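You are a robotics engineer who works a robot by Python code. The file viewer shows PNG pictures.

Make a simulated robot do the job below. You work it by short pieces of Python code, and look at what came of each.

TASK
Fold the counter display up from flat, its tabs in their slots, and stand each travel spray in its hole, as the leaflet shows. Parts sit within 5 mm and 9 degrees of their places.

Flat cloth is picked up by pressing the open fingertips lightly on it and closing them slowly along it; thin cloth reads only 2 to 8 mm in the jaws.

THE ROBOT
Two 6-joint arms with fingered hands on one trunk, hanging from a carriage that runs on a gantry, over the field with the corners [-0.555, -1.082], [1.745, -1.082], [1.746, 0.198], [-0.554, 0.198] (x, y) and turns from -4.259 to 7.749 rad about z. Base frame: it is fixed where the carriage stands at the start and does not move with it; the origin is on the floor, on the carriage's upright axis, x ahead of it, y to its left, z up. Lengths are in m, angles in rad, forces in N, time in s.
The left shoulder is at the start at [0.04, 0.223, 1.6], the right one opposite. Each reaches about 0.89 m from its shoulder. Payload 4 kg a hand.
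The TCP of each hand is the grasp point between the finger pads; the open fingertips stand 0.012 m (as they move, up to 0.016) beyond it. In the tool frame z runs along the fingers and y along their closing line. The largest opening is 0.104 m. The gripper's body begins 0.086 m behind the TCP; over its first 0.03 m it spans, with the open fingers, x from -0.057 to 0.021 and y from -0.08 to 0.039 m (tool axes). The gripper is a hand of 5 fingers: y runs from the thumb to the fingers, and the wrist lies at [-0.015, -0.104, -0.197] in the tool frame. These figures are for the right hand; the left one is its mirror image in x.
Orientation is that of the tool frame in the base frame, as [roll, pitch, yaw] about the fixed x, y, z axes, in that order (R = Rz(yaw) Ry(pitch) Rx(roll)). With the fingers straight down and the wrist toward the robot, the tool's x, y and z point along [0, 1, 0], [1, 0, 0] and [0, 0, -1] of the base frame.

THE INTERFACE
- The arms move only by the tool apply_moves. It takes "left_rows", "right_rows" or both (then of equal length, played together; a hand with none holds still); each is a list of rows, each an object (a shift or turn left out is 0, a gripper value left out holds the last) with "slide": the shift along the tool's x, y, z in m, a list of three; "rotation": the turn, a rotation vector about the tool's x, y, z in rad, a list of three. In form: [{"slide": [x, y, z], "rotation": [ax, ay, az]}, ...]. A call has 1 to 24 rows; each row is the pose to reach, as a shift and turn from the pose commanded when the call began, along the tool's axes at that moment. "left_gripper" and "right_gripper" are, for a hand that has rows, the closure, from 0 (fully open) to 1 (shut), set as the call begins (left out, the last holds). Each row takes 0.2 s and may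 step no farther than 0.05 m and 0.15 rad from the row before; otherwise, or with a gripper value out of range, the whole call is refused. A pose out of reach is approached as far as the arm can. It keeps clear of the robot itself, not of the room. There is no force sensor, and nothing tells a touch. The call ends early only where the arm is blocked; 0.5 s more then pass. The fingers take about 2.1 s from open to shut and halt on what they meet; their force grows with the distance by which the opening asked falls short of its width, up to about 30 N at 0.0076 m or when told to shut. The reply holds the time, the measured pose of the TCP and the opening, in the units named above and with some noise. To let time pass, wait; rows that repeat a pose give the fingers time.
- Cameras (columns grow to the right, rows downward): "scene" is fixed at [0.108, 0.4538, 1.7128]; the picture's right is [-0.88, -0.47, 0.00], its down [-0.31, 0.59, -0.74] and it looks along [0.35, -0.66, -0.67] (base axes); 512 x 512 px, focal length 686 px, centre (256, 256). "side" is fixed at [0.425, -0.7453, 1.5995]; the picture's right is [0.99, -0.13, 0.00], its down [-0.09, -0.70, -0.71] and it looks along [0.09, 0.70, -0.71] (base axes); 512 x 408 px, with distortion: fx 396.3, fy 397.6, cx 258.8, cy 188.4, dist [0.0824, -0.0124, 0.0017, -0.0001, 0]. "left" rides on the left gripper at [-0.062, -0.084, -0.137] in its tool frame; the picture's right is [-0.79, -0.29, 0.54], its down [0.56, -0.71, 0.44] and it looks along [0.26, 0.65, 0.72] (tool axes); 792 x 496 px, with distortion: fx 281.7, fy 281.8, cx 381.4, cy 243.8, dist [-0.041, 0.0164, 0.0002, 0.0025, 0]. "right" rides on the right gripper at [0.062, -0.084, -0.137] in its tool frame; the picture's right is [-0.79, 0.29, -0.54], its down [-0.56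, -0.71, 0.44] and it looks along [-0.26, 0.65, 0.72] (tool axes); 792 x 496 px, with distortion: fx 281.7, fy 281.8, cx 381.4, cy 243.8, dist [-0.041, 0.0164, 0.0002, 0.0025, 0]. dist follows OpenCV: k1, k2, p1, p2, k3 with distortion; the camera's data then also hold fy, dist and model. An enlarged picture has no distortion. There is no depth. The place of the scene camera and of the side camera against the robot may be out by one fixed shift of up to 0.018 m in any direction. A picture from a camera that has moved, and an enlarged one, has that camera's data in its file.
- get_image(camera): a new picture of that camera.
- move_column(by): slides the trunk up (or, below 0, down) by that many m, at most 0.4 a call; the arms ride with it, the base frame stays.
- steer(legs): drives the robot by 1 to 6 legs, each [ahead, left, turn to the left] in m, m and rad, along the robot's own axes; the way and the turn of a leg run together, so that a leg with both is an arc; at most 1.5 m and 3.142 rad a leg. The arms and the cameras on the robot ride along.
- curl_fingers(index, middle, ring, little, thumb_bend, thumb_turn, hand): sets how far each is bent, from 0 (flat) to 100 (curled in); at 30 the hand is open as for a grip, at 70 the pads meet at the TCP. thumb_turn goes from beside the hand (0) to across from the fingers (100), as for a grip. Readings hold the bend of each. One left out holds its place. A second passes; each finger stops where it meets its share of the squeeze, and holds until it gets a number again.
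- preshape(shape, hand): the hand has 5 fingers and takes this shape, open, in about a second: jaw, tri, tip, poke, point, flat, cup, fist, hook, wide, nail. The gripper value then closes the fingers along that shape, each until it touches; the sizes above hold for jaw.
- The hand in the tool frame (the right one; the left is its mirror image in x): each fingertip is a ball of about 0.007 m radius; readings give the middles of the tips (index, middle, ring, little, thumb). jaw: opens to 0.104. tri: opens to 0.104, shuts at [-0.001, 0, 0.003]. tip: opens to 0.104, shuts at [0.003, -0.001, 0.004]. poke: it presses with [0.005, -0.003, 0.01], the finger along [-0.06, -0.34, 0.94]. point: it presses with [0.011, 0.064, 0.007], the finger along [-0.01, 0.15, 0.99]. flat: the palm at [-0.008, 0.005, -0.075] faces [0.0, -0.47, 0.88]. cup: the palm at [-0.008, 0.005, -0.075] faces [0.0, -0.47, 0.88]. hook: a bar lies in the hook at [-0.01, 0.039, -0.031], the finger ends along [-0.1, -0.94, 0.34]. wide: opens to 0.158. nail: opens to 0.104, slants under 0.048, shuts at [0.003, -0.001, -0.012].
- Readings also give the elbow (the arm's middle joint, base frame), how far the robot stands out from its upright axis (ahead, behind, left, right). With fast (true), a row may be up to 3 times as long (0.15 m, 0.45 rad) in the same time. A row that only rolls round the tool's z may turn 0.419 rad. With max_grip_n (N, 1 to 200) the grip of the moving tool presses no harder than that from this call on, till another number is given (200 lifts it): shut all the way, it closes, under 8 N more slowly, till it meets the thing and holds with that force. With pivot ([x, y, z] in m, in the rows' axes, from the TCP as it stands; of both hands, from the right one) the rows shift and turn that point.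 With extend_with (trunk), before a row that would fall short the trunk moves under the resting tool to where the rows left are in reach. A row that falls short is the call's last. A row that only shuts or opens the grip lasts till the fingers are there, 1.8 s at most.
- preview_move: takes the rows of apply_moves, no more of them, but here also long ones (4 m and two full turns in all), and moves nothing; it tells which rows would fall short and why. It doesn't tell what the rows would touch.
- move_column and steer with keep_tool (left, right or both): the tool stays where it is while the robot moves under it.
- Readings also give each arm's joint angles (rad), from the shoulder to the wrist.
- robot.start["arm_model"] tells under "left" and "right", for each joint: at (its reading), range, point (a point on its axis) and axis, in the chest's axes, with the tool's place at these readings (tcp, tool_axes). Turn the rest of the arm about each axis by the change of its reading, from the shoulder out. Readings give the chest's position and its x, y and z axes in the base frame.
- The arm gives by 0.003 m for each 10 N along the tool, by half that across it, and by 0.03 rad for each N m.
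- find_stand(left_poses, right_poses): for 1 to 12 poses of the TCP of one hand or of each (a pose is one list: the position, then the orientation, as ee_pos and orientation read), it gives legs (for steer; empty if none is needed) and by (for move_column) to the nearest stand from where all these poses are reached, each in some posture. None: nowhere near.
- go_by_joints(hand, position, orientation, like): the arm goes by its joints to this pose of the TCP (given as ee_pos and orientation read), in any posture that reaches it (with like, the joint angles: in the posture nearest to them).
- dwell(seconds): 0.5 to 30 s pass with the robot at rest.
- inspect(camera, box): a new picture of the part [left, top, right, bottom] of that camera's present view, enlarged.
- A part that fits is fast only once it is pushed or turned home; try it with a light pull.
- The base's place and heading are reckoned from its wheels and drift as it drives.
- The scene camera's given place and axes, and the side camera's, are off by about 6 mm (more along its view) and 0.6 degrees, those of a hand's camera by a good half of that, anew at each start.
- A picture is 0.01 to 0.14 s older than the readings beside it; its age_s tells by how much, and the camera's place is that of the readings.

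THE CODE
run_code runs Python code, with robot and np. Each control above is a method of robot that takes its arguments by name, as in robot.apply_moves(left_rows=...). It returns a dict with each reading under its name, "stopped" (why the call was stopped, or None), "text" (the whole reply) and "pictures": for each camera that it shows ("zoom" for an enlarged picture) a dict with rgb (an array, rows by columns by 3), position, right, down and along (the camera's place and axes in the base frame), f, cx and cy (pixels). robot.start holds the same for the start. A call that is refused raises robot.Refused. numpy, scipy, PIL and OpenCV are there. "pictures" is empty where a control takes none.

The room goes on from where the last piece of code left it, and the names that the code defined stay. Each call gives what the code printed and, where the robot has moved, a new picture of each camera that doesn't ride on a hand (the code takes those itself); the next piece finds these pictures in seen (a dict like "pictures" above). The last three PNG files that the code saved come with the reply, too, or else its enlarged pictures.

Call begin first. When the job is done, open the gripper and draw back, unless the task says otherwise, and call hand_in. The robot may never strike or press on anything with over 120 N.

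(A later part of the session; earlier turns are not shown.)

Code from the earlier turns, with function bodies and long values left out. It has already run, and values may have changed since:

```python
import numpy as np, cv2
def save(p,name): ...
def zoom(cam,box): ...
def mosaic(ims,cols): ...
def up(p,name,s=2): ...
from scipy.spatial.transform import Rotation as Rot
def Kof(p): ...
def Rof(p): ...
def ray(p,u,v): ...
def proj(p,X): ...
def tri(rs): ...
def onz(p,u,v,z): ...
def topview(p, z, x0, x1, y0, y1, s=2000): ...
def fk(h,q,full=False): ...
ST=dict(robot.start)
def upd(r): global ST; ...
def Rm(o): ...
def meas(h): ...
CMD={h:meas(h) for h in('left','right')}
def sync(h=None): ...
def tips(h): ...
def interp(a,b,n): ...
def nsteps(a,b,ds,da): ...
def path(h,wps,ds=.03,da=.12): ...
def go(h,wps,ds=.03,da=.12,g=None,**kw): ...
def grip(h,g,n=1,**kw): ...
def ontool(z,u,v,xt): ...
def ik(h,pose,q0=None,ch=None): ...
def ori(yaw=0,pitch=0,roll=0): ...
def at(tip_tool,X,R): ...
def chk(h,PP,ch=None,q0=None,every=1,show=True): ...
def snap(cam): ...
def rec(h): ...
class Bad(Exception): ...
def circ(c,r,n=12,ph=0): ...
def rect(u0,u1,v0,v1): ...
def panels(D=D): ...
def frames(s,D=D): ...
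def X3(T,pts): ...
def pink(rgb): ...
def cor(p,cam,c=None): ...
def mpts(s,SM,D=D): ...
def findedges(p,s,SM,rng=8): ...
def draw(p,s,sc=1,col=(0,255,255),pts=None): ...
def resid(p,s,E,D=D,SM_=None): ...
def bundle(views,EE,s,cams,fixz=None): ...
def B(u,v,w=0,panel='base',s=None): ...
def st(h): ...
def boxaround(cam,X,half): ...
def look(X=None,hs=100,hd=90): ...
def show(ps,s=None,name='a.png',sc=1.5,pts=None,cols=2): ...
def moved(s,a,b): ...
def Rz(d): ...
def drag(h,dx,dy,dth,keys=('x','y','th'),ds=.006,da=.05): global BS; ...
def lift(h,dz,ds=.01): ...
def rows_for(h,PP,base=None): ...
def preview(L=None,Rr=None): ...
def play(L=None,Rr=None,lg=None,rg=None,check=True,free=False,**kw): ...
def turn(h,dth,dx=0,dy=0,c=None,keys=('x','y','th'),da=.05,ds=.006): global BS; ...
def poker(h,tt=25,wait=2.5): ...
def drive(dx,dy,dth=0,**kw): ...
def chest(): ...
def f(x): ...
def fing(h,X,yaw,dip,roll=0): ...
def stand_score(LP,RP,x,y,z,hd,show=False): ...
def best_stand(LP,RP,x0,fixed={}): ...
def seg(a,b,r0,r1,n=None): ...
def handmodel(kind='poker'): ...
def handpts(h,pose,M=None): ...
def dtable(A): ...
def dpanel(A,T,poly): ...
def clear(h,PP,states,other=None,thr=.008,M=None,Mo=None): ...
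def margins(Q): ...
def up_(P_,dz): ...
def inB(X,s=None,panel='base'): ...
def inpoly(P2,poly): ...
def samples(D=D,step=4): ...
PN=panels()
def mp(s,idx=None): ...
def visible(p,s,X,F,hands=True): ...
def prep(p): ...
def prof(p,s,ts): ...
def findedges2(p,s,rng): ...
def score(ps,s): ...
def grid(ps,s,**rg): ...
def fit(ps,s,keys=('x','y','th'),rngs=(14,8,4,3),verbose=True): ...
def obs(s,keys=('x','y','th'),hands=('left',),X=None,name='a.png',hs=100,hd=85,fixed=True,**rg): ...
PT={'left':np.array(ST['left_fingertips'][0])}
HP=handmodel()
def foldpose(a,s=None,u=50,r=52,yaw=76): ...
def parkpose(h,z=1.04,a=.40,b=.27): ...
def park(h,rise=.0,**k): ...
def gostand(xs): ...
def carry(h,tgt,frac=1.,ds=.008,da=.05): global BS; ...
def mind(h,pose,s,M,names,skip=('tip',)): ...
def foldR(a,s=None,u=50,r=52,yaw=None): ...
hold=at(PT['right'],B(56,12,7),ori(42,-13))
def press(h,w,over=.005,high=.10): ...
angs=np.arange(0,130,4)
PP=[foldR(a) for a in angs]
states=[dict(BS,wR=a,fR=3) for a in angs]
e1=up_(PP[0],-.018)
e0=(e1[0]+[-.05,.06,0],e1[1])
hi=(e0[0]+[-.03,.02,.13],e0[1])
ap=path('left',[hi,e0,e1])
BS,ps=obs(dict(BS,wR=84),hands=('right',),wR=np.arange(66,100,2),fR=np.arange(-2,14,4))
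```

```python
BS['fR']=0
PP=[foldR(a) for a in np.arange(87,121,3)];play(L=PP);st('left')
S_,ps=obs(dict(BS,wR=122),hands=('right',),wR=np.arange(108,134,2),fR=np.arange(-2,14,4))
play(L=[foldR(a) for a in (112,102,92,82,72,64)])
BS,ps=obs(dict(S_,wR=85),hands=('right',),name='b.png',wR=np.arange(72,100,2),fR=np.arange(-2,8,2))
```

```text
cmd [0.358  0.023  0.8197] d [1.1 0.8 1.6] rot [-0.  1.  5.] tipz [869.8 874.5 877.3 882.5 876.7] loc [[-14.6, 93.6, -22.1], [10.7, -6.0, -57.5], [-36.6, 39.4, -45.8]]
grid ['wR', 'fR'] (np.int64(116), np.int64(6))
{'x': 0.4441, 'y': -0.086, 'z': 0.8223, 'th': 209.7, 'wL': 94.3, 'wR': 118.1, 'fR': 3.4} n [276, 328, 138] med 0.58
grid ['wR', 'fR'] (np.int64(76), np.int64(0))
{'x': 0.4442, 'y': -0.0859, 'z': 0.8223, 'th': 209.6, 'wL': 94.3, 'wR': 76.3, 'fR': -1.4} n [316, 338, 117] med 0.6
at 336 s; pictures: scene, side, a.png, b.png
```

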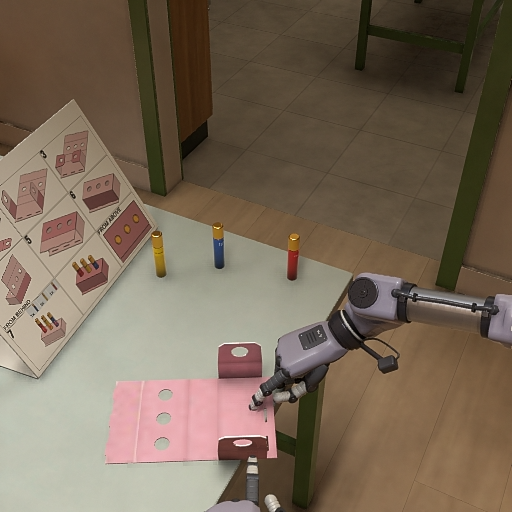

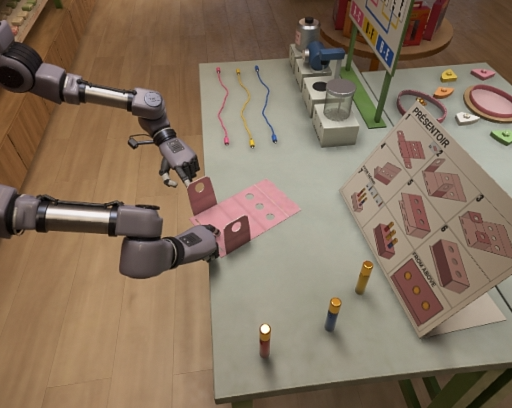

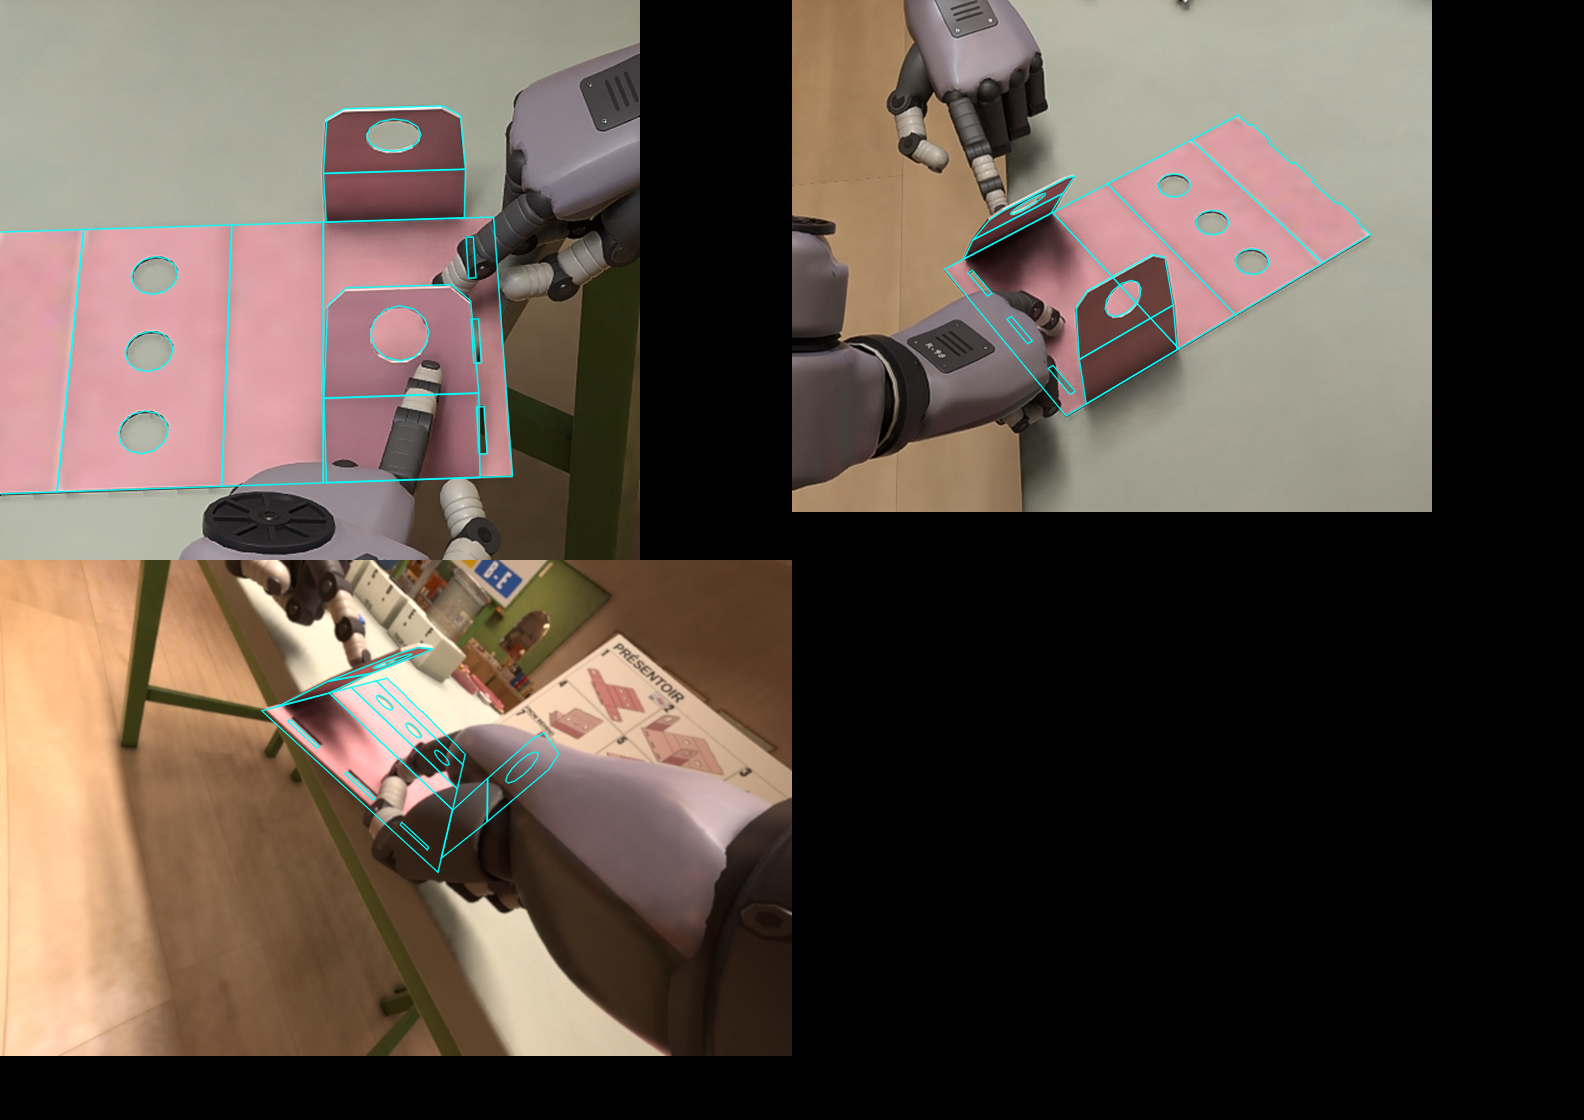

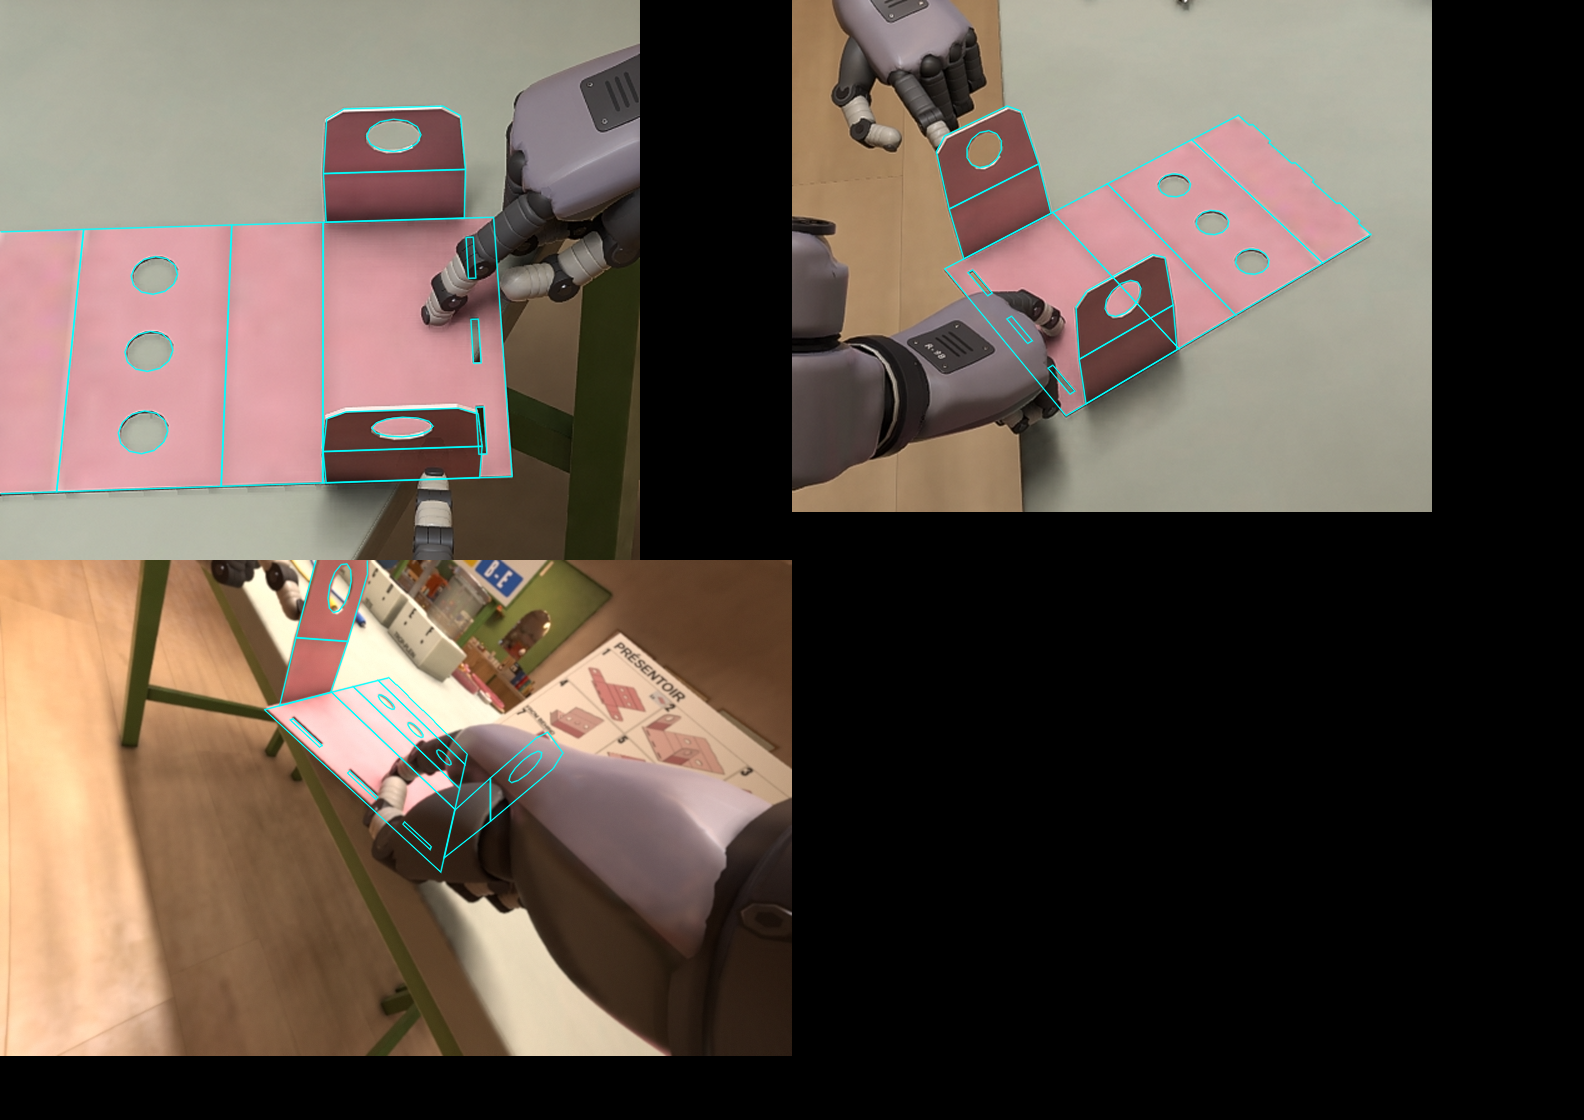

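```python
BS['fR']=0
PP=[foldR(a) for a in np.arange(72,121,4)];play(L=PP);upd(robot.dwell(seconds=10))
S_,ps=obs(dict(BS,wR=120),hands=('right',),name=None,wR=np.arange(108,134,2),fR=np.arange(-2,14,4))
play(L=[foldR(a) for a in (112,102,92,82,72,64)])
BS,ps=obs(dict(S_,wR=85),hands=('right',),name=None,wR=np.arange(72,100,2),fR=np.arange(-2,8,2))
upd(robot.dwell(seconds=5))
BS,ps=obs(BS,hands=('right',),wR=np.arange(72,100,2),fR=np.arange(-2,8,2))
```

```text
grid ['wR', 'fR'] (np.int64(116), np.int64(6))
{'x': 0.4441, 'y': -0.0859, 'z': 0.8223, 'th': 209.6, 'wL': 94.3, 'wR': 116.5, 'fR': 3.3} n [281, 336, 151] med 0.57
grid ['wR', 'fR'] (np.int64(88), np.int64(6))
{'x': 0.4442, 'y': -0.0858, 'z': 0.8223, 'th': 209.6, 'wL': 94.3, 'wR': 90.5, 'fR': 2.1} n [316, 337, 127] med 0.58
grid ['wR', 'fR'] (np.int64(90), np.int64(2))
{'x': 0.4442, 'y': -0.0859, 'z': 0.8223, 'th': 209.6, 'wL': 94.3, 'wR': 91.2, 'fR': 1.5} n [317, 337, 144] med 0.59
at 356 s; pictures: scene, side, a.png
```

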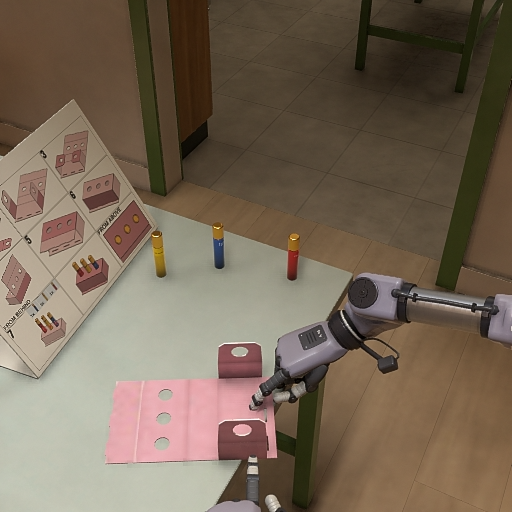

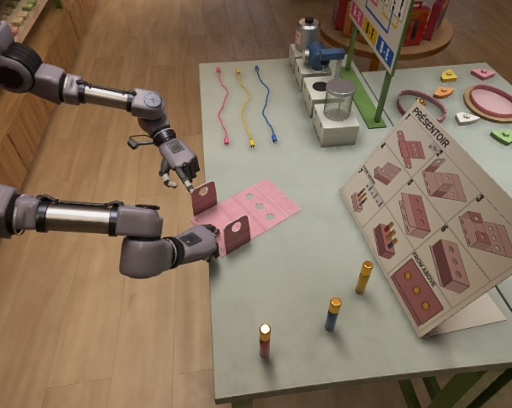

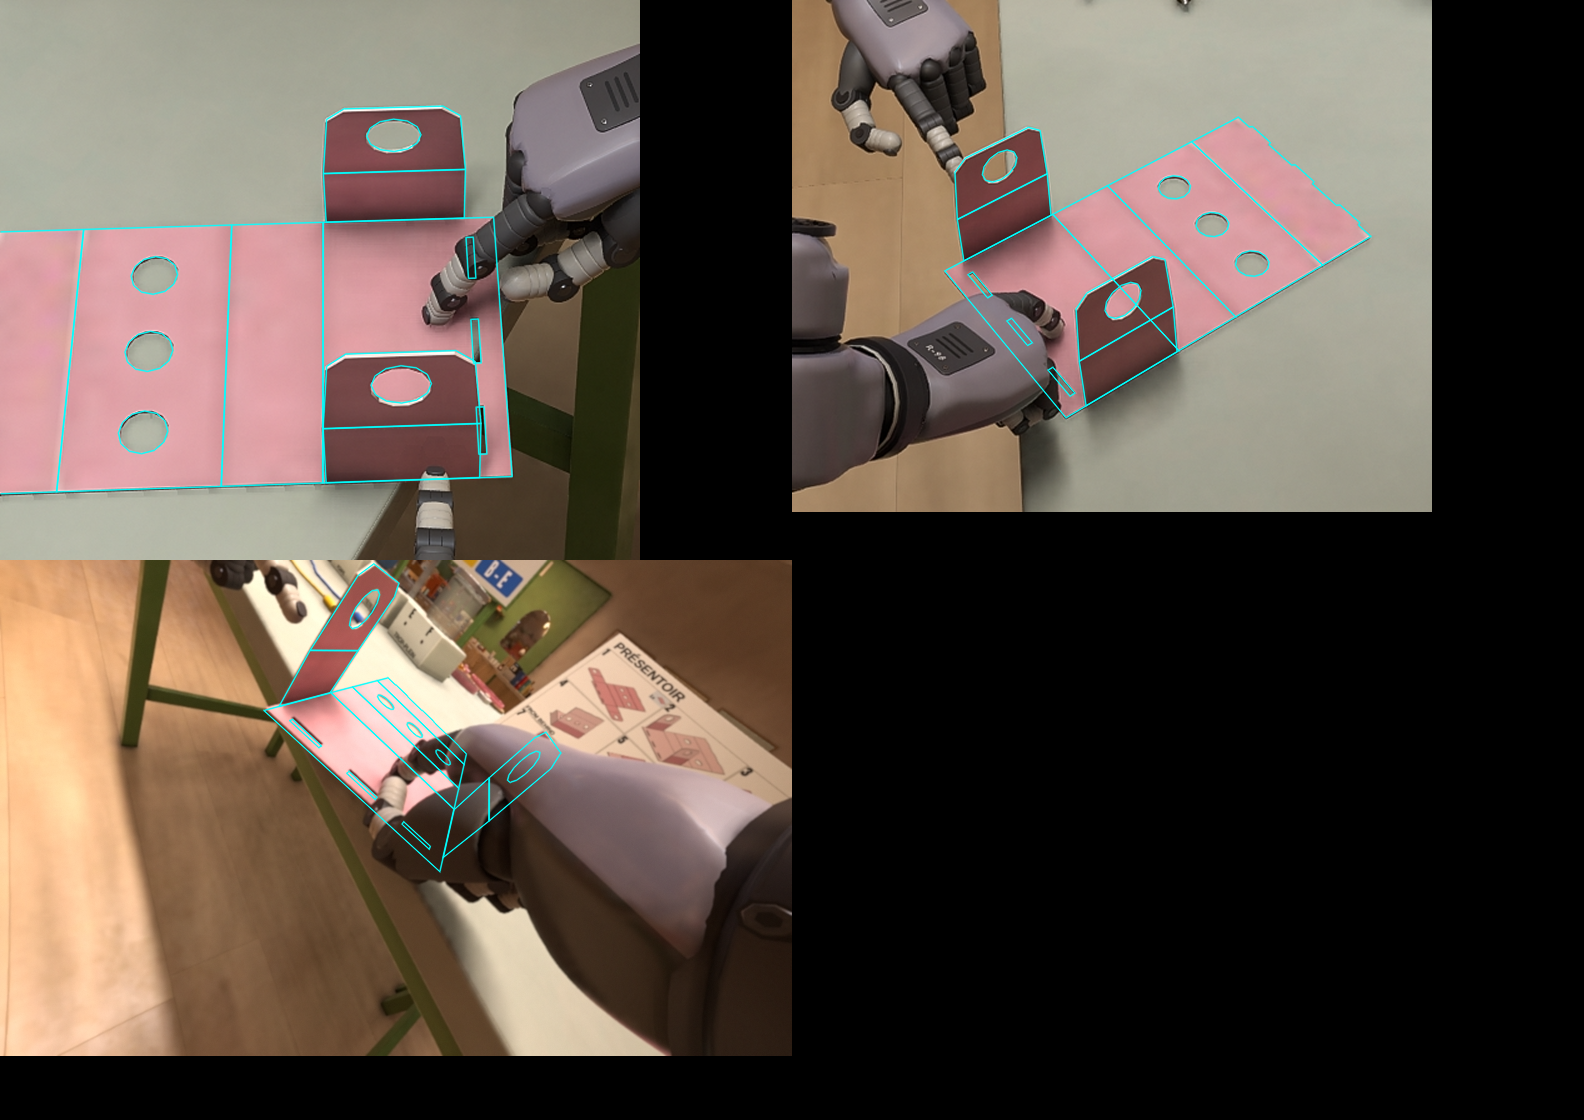

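```python
def flapR(a,b,u=55,r=43,yaw=-66,dip=20,off=-8.5):
    s=dict(BS,wR=a,fR=b);return fing('left',B(u,-117.5-r,off,'fR',s),yaw,dip)
PP=[flapR(a,b) for a,b in[(75,0),(85,0),(92,2),(98,5),(104,8),(110,12)]]
clear('left',PP,[dict(BS,wR=a,fR=b) for a,b in[(91,2),(91,2),(92,2),(98,5),(104,8),(110,12)]],CMD['right'],Mo=HP)
go('left',PP,ds=.008)
S_,ps=obs(dict(BS,wR=110,fR=12),hands=('right',),name=None,wR=np.arange(100,120,2),fR=np.arange(0,30,3))
upd(robot.dwell(seconds=10))
S_,ps=obs(S_,hands=('right',),wR=np.arange(96,120,2),fR=np.arange(0,40,3));print(inB(tips('left')[0],S_,'fR'))
```

```text
left clear: {'tip/fR': (-0.0, 5)}
grid ['wR', 'fR'] (np.int64(114), np.int64(3))
{'x': 0.4442, 'y': -0.0857, 'z': 0.8223, 'th': 209.6, 'wL': 94.3, 'wR': 113.8, 'fR': 4.1} n [266, 336, 208] med 0.63
grid ['wR', 'fR'] (np.int64(114), np.int64(3))
{'x': 0.4442, 'y': -0.0858, 'z': 0.8223, 'th': 209.6, 'wL': 94.3, 'wR': 113.9, 'fR': 4.3} n [266, 336, 152] med 0.64
[[  54.4617 -160.8405   -8.0344]]
at 370 s; pictures: scene, side, a.png
```

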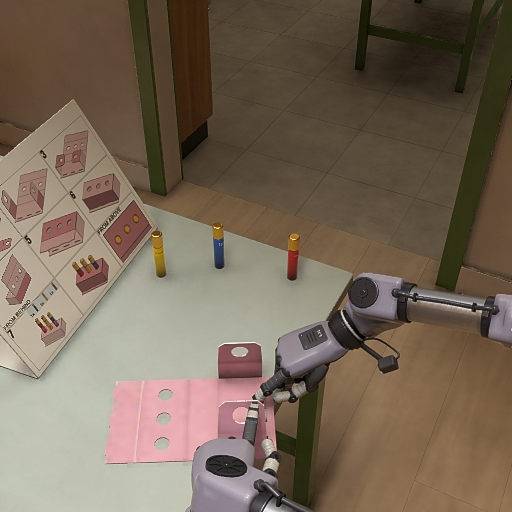

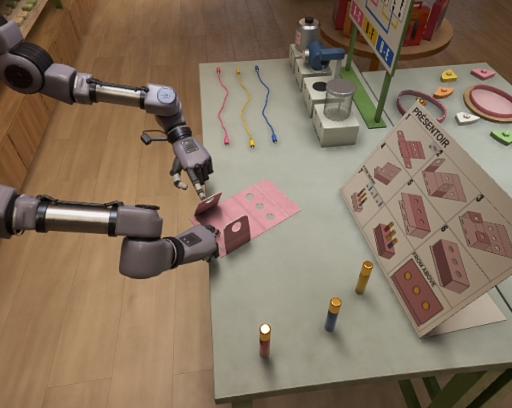

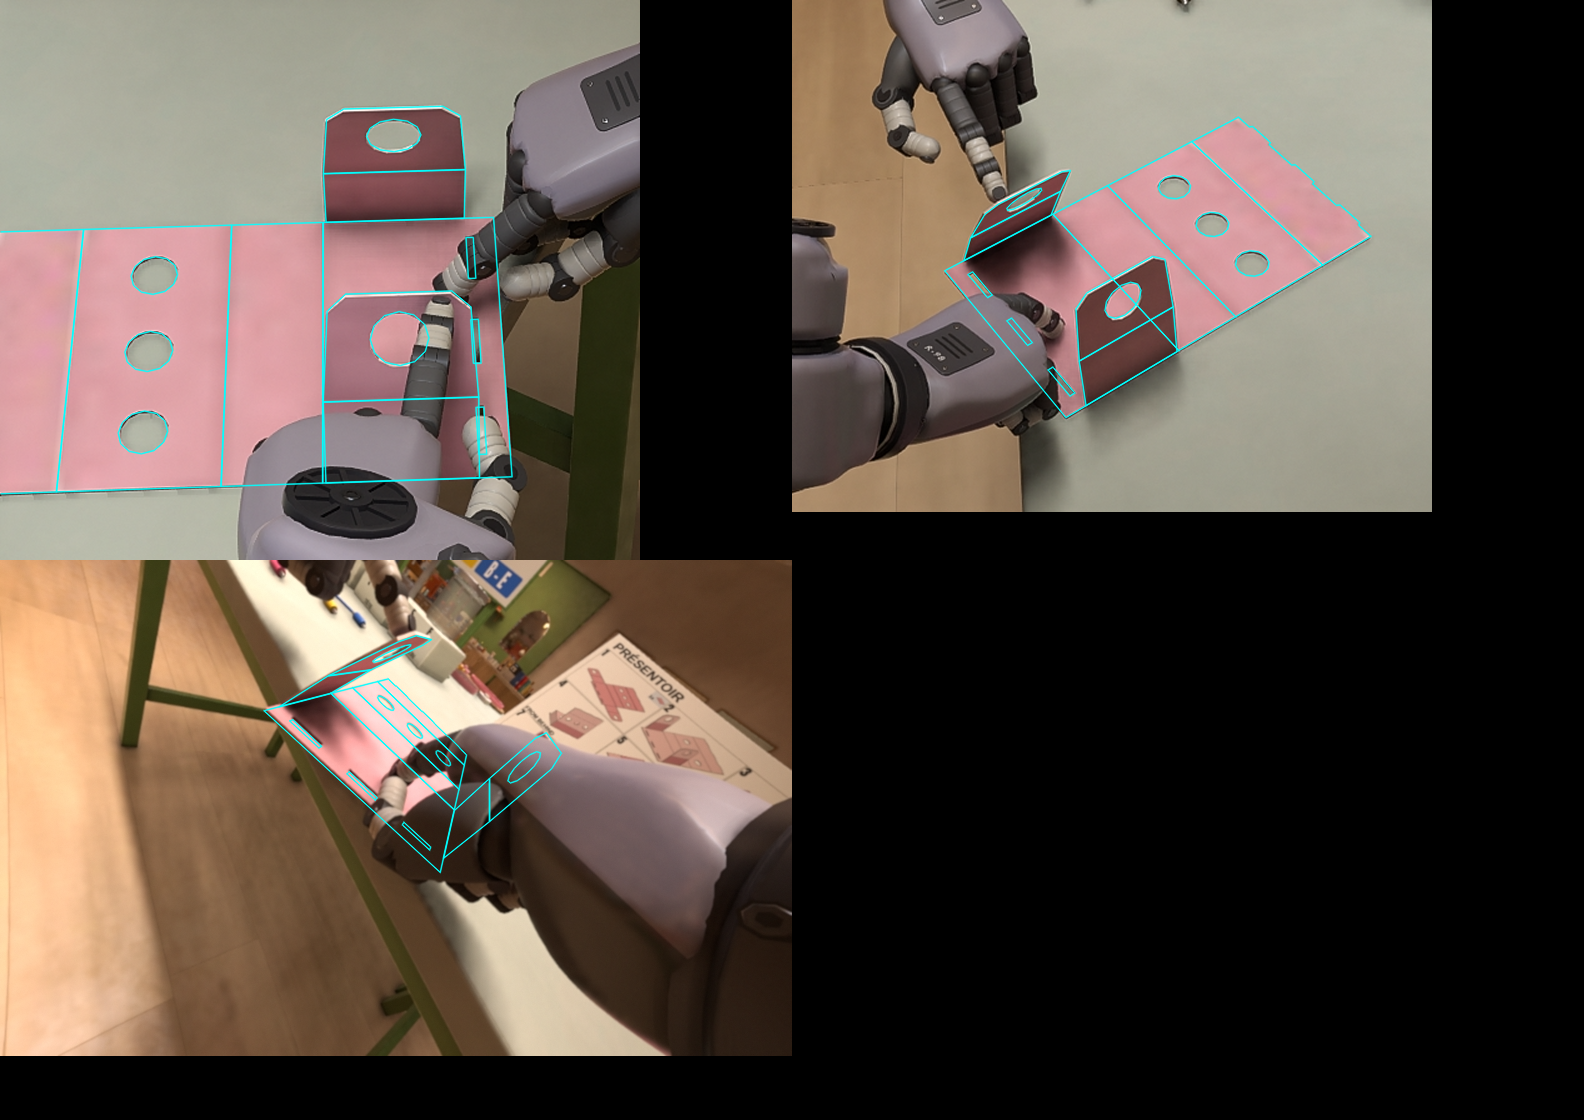

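```python
go('left',[flapR(a,b) for a,b in[(100,4),(90,2),(76,0)]],ds=.01)
c=CMD['left'];go('left',(c[0]+Rz(-66)@np.array([-.04,0,.03]),c[1]),free=True)
upd(robot.preshape(shape='flat',hand='left'));r=upd(robot.dwell(seconds=3));print(r['left_bend'],r['left_fingertips'])
BS,ps=obs(BS,hands=('right',),wR=np.arange(86,100,2),fR=np.arange(-2,8,2))
```

```text
[0.0, 0.0, 0.0, 0.0, 70.0, 0.0] [[-0.0153, 0.0964, -0.0255], [0.0102, 0.1057, -0.0194], [0.036, 0.0981, -0.0237], [0.0593, 0.075, -0.0357], [-0.0395, 0.0571, -0.0461]]
grid ['wR', 'fR'] (np.int64(90), np.int64(4))
{'x': 0.4442, 'y': -0.0859, 'z': 0.8223, 'th': 209.6, 'wL': 94.3, 'wR': 90.6, 'fR': 2.2} n [303, 337, 143] med 0.62
at 377 s; pictures: scene, side, a.png
```

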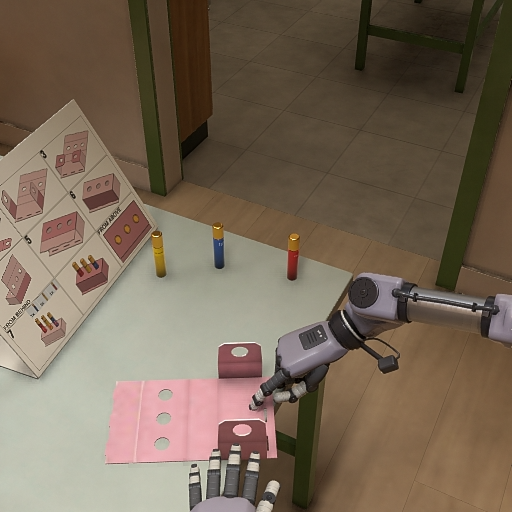

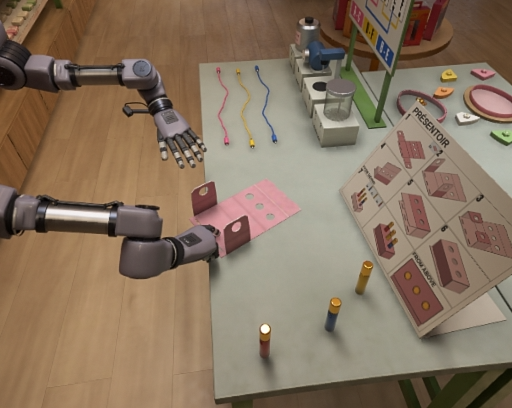

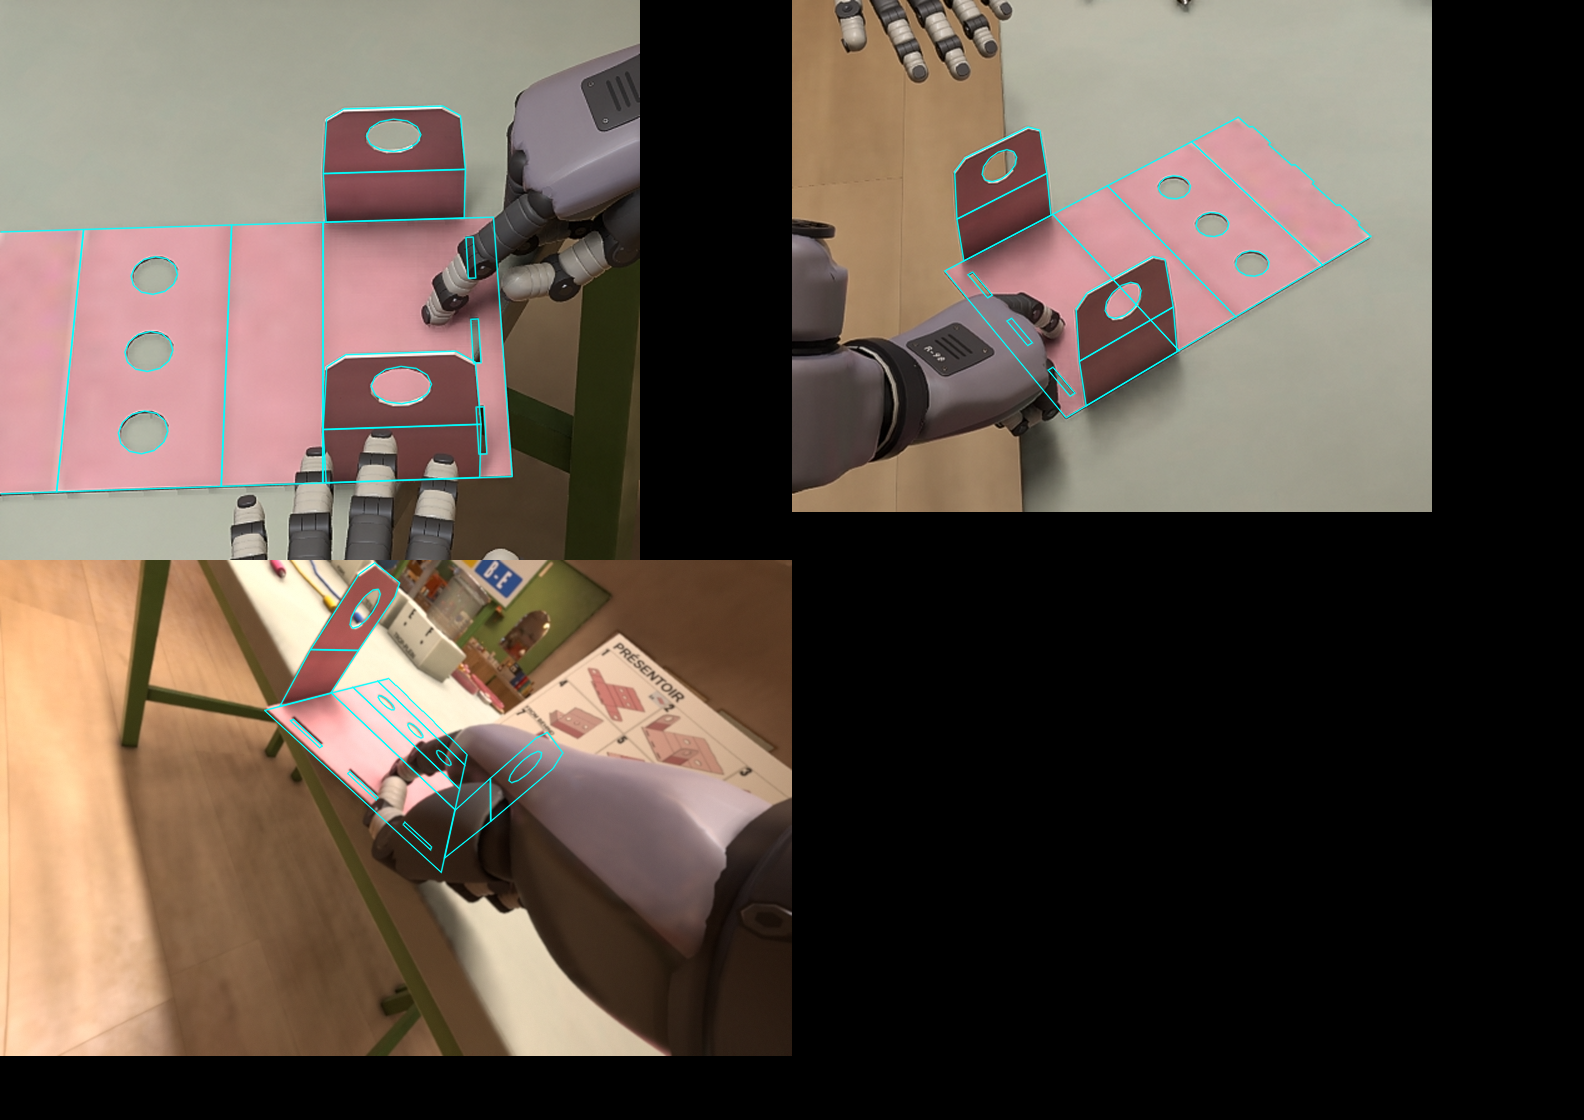

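```python
def edgepose(side,a,b,dip,u=44,ahead=.017,gap=.0075,s=None,yaw=None):
    s=dict(BS if s is None else s);s['w'+side]=a;s['f'+side]=b;sg=1 if side=='L' else -1;h='right' if side=='L' else 'left'
    C=B(u,sg*170,-.75,'f'+side,s);yaw=s['th']-90*sg if yaw is None else yaw;yaw=(yaw+180)%360-180
    Rf=Rot.from_euler('ZY',[yaw,dip],degrees=True).as_matrix()
    return fing(h,C+Rf@np.array([ahead,0,gap]),yaw,dip)
HF=handmodel();HF['curled']=np.vstack([seg([-.01,.034,-.082],[-.01,.106,-.019],.009,.007),seg([-.031,.029,-.085],[-.036,.098,-.024],.009,.007),seg([-.05,.02,-.09],[-.059,.075,-.036],.009,.007)])
HF['thumb']=np.vstack([seg([.01,-.031,-.091],[.045,.005,-.062],.015,.012),seg([.045,.005,-.062],[.052,.032,-.046],.011,.01),seg([.052,.032,-.046],[.04,.057,-.046],.01,.008)])
K=[(91,2,4),(95,3,5),(99,5,6),(102,10,8),(103,16,10),(103,22,13),(102,29,16),(101,36,19),(100,44,22),(100,52,24),(100,60,26),(100,68,28)]
PP=[edgepose('R',*k) for k in K];states=[dict(BS,wR=k[0],fR=k[1]) for k in K]
clear('left',PP,states,CMD['right'],M=HF,Mo=HP);chk('left',PP);print(preview(L=PP)[:100])
go('left',[up_(PP[0],.03)],free=True);go('left',[up_(PP[0],.015)],free=True);go('left',[up_(PP[0],.005)],ds=.004,free=True);st('left')
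go('left',PP[:8],ds=.003);st('left');st('right')
S_,ps=obs(dict(BS,wR=101,fR=36),hands=('right',),wR=np.arange(74,120,3),fR=np.arange(-20,60,4))
```

```text
left clear: {'curled/fR': (1.6, 11), 'tip/fR': (6.6, 0), 'index/fR': (-0.4, 11), 'thumb/fR': (5.7, 11)}
left maxerr 0.0000 maxstep 0.54 qend [ 0.4  -0.22  0.    0.89  0.66 -0.87 -1.3 ] min|q6| 0.87 q2min -0.22
every row is in reach
left fingertips at the last pose, as now bent (base frame): [[0.407, -0.108, 0
cmd [0.3615 0.0011 0.8509] d [ 0.4 -0.2  0.2] rot [-0. -1.  1.] tipz [929.5 930.3 929.2 924.8 922.3] loc [[-15.3, 96.4, -25.5], [10.2, 105.7, -19.4], [-39.5, 57.1, -46.1]]
cmd [ 0.3743 -0.0217  0.8429] d [-0.9 -2.2  1.7] rot [1. 4. 1.] tipz [904.2 901.9 903.  905.5 909.8] loc [[-15.3, 96.4, -25.5], [10.2, 105.7, -19.4], [-40.8, 57.1, -47.2]]
cmd [ 0.3615 -0.1754  0.808 ] d [2.9 0.3 3.5] rot [  7. -12.  -4.] tipz [826.7 865.5 870.9 873.8 845.8] loc [[11.2, 63.5, -0.1], [-9.8, -7.1, -57.3], [17.1, 31.5, -27.6]]
grid ['wR', 'fR'] (np.int64(107), np.int64(4))
{'x': 0.4441, 'y': -0.086, 'z': 0.8223, 'th': 209.7, 'wL': 94.3, 'wR': 106.7, 'fR': 2.6} n [240, 307, 204] med 0.59
at 383 s; pictures: scene, side, a.png
```

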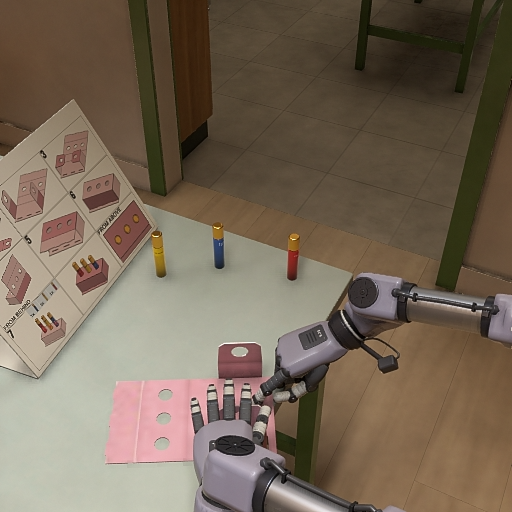

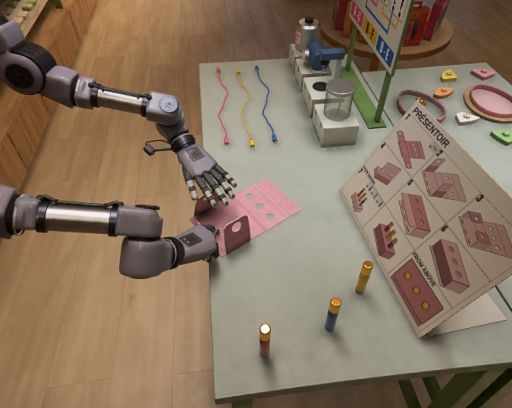

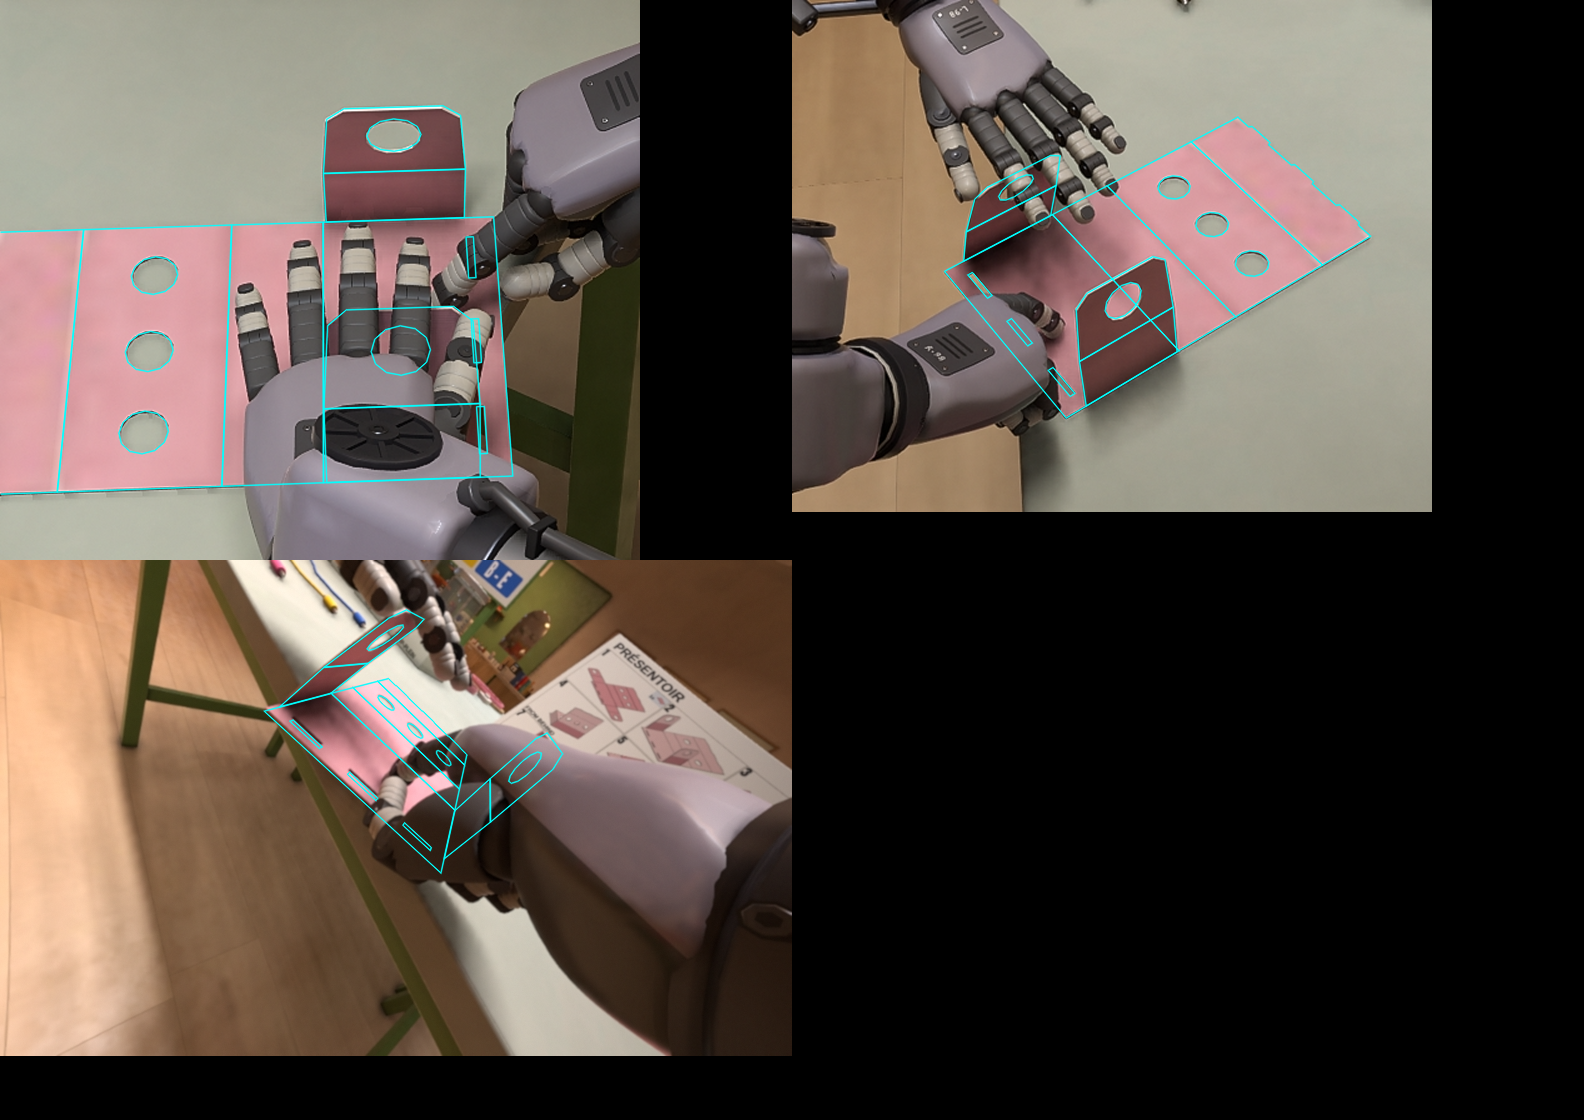

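```python
p,R=meas('left');H=handpts('left',(p,R),HF);F=frames(S_)
print({k:round(dpanel(A,F['fR'],PN['fR'][0])*1000,1) for k,A in H.items()})
print(inB(tips('left'),S_,'fR'))
ch=B(37,-170,0,'fR',S_)-B(37,-75,0,'wR',S_);ch/=np.linalg.norm(ch)
def handfit(s,h,**rg):
    p=cor(snap(h),h);s=grid([p],s,**rg);return fit([p],s,tuple(rg),(4,3)),p
for i in range(3):
    go('left',(CMD['left'][0]-ch*.002,CMD['left'][1]));st('left')
    ps=look(B(30,-30,40),60,60)+[cor(snap('right'),'right')];S_=grid(ps,S_,wR=np.arange(86,116,2),fR=np.arange(-24,44,4));S_=fit(ps,S_,('wR','fR'),(4,3))
    if abs(S_['fR'])>15: break
z=zoom('right',[230,0,500,169]);show(ps+[cor(z,'right')],S_,sc=1.25)
```

```text
{'palm': np.float64(42.6), 'wrist': np.float64(129.1), 'cam': np.float64(163.7), 'curled': np.float64(-2.5), 'tip': np.float64(25.7), 'index': np.float64(-3.7), 'thumb': np.float64(-3.4)}
[[  45.7447 -174.1486   37.0756]
 [  20.2598 -175.6115   48.1358]
 [  -5.5502 -173.7801   39.6281]
 [ -28.8775 -167.5504   14.3789]
 [  71.1939 -164.685    -6.8381]]
  off left [-0.5699 -2.7874  3.2024] 0.004
cmd [ 0.374  -0.0211  0.841 ] d [-0.6 -2.8  3.2] rot [-3.  2.  2.] tipz [904.1 901.9 902.9 905.3 909.5] loc [[-15.3, 96.4, -25.5], [10.2, 105.7, -19.4], [-40.8, 57.1, -47.2]]
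grid ['wR', 'fR'] (np.int64(108), np.int64(0))
{'x': 0.4441, 'y': -0.086, 'z': 0.8223, 'th': 209.7, 'wL': 94.3, 'wR': 106.3, 'fR': 3.9} n [117, 249, 132] med 0.79
cmd [ 0.3737 -0.0206  0.8391] d [-1.2 -0.3  1. ] rot [1. 3. 1.] tipz [898.  897.4 898.6 901.  905.3] loc [[-14.8, 95.9, -23.9], [10.2, 105.7, -19.4], [-40.8, 57.1, -47.2]]
grid ['wR', 'fR'] (np.int64(86), np.int64(40))
{'x': 0.4441, 'y': -0.086, 'z': 0.8223, 'th': 209.7, 'wL': 94.3, 'wR': 76.8, 'fR': 56.9} n [119, 256, 123] med 0.99
at 385 s; pictures: scene, side, a.png
```

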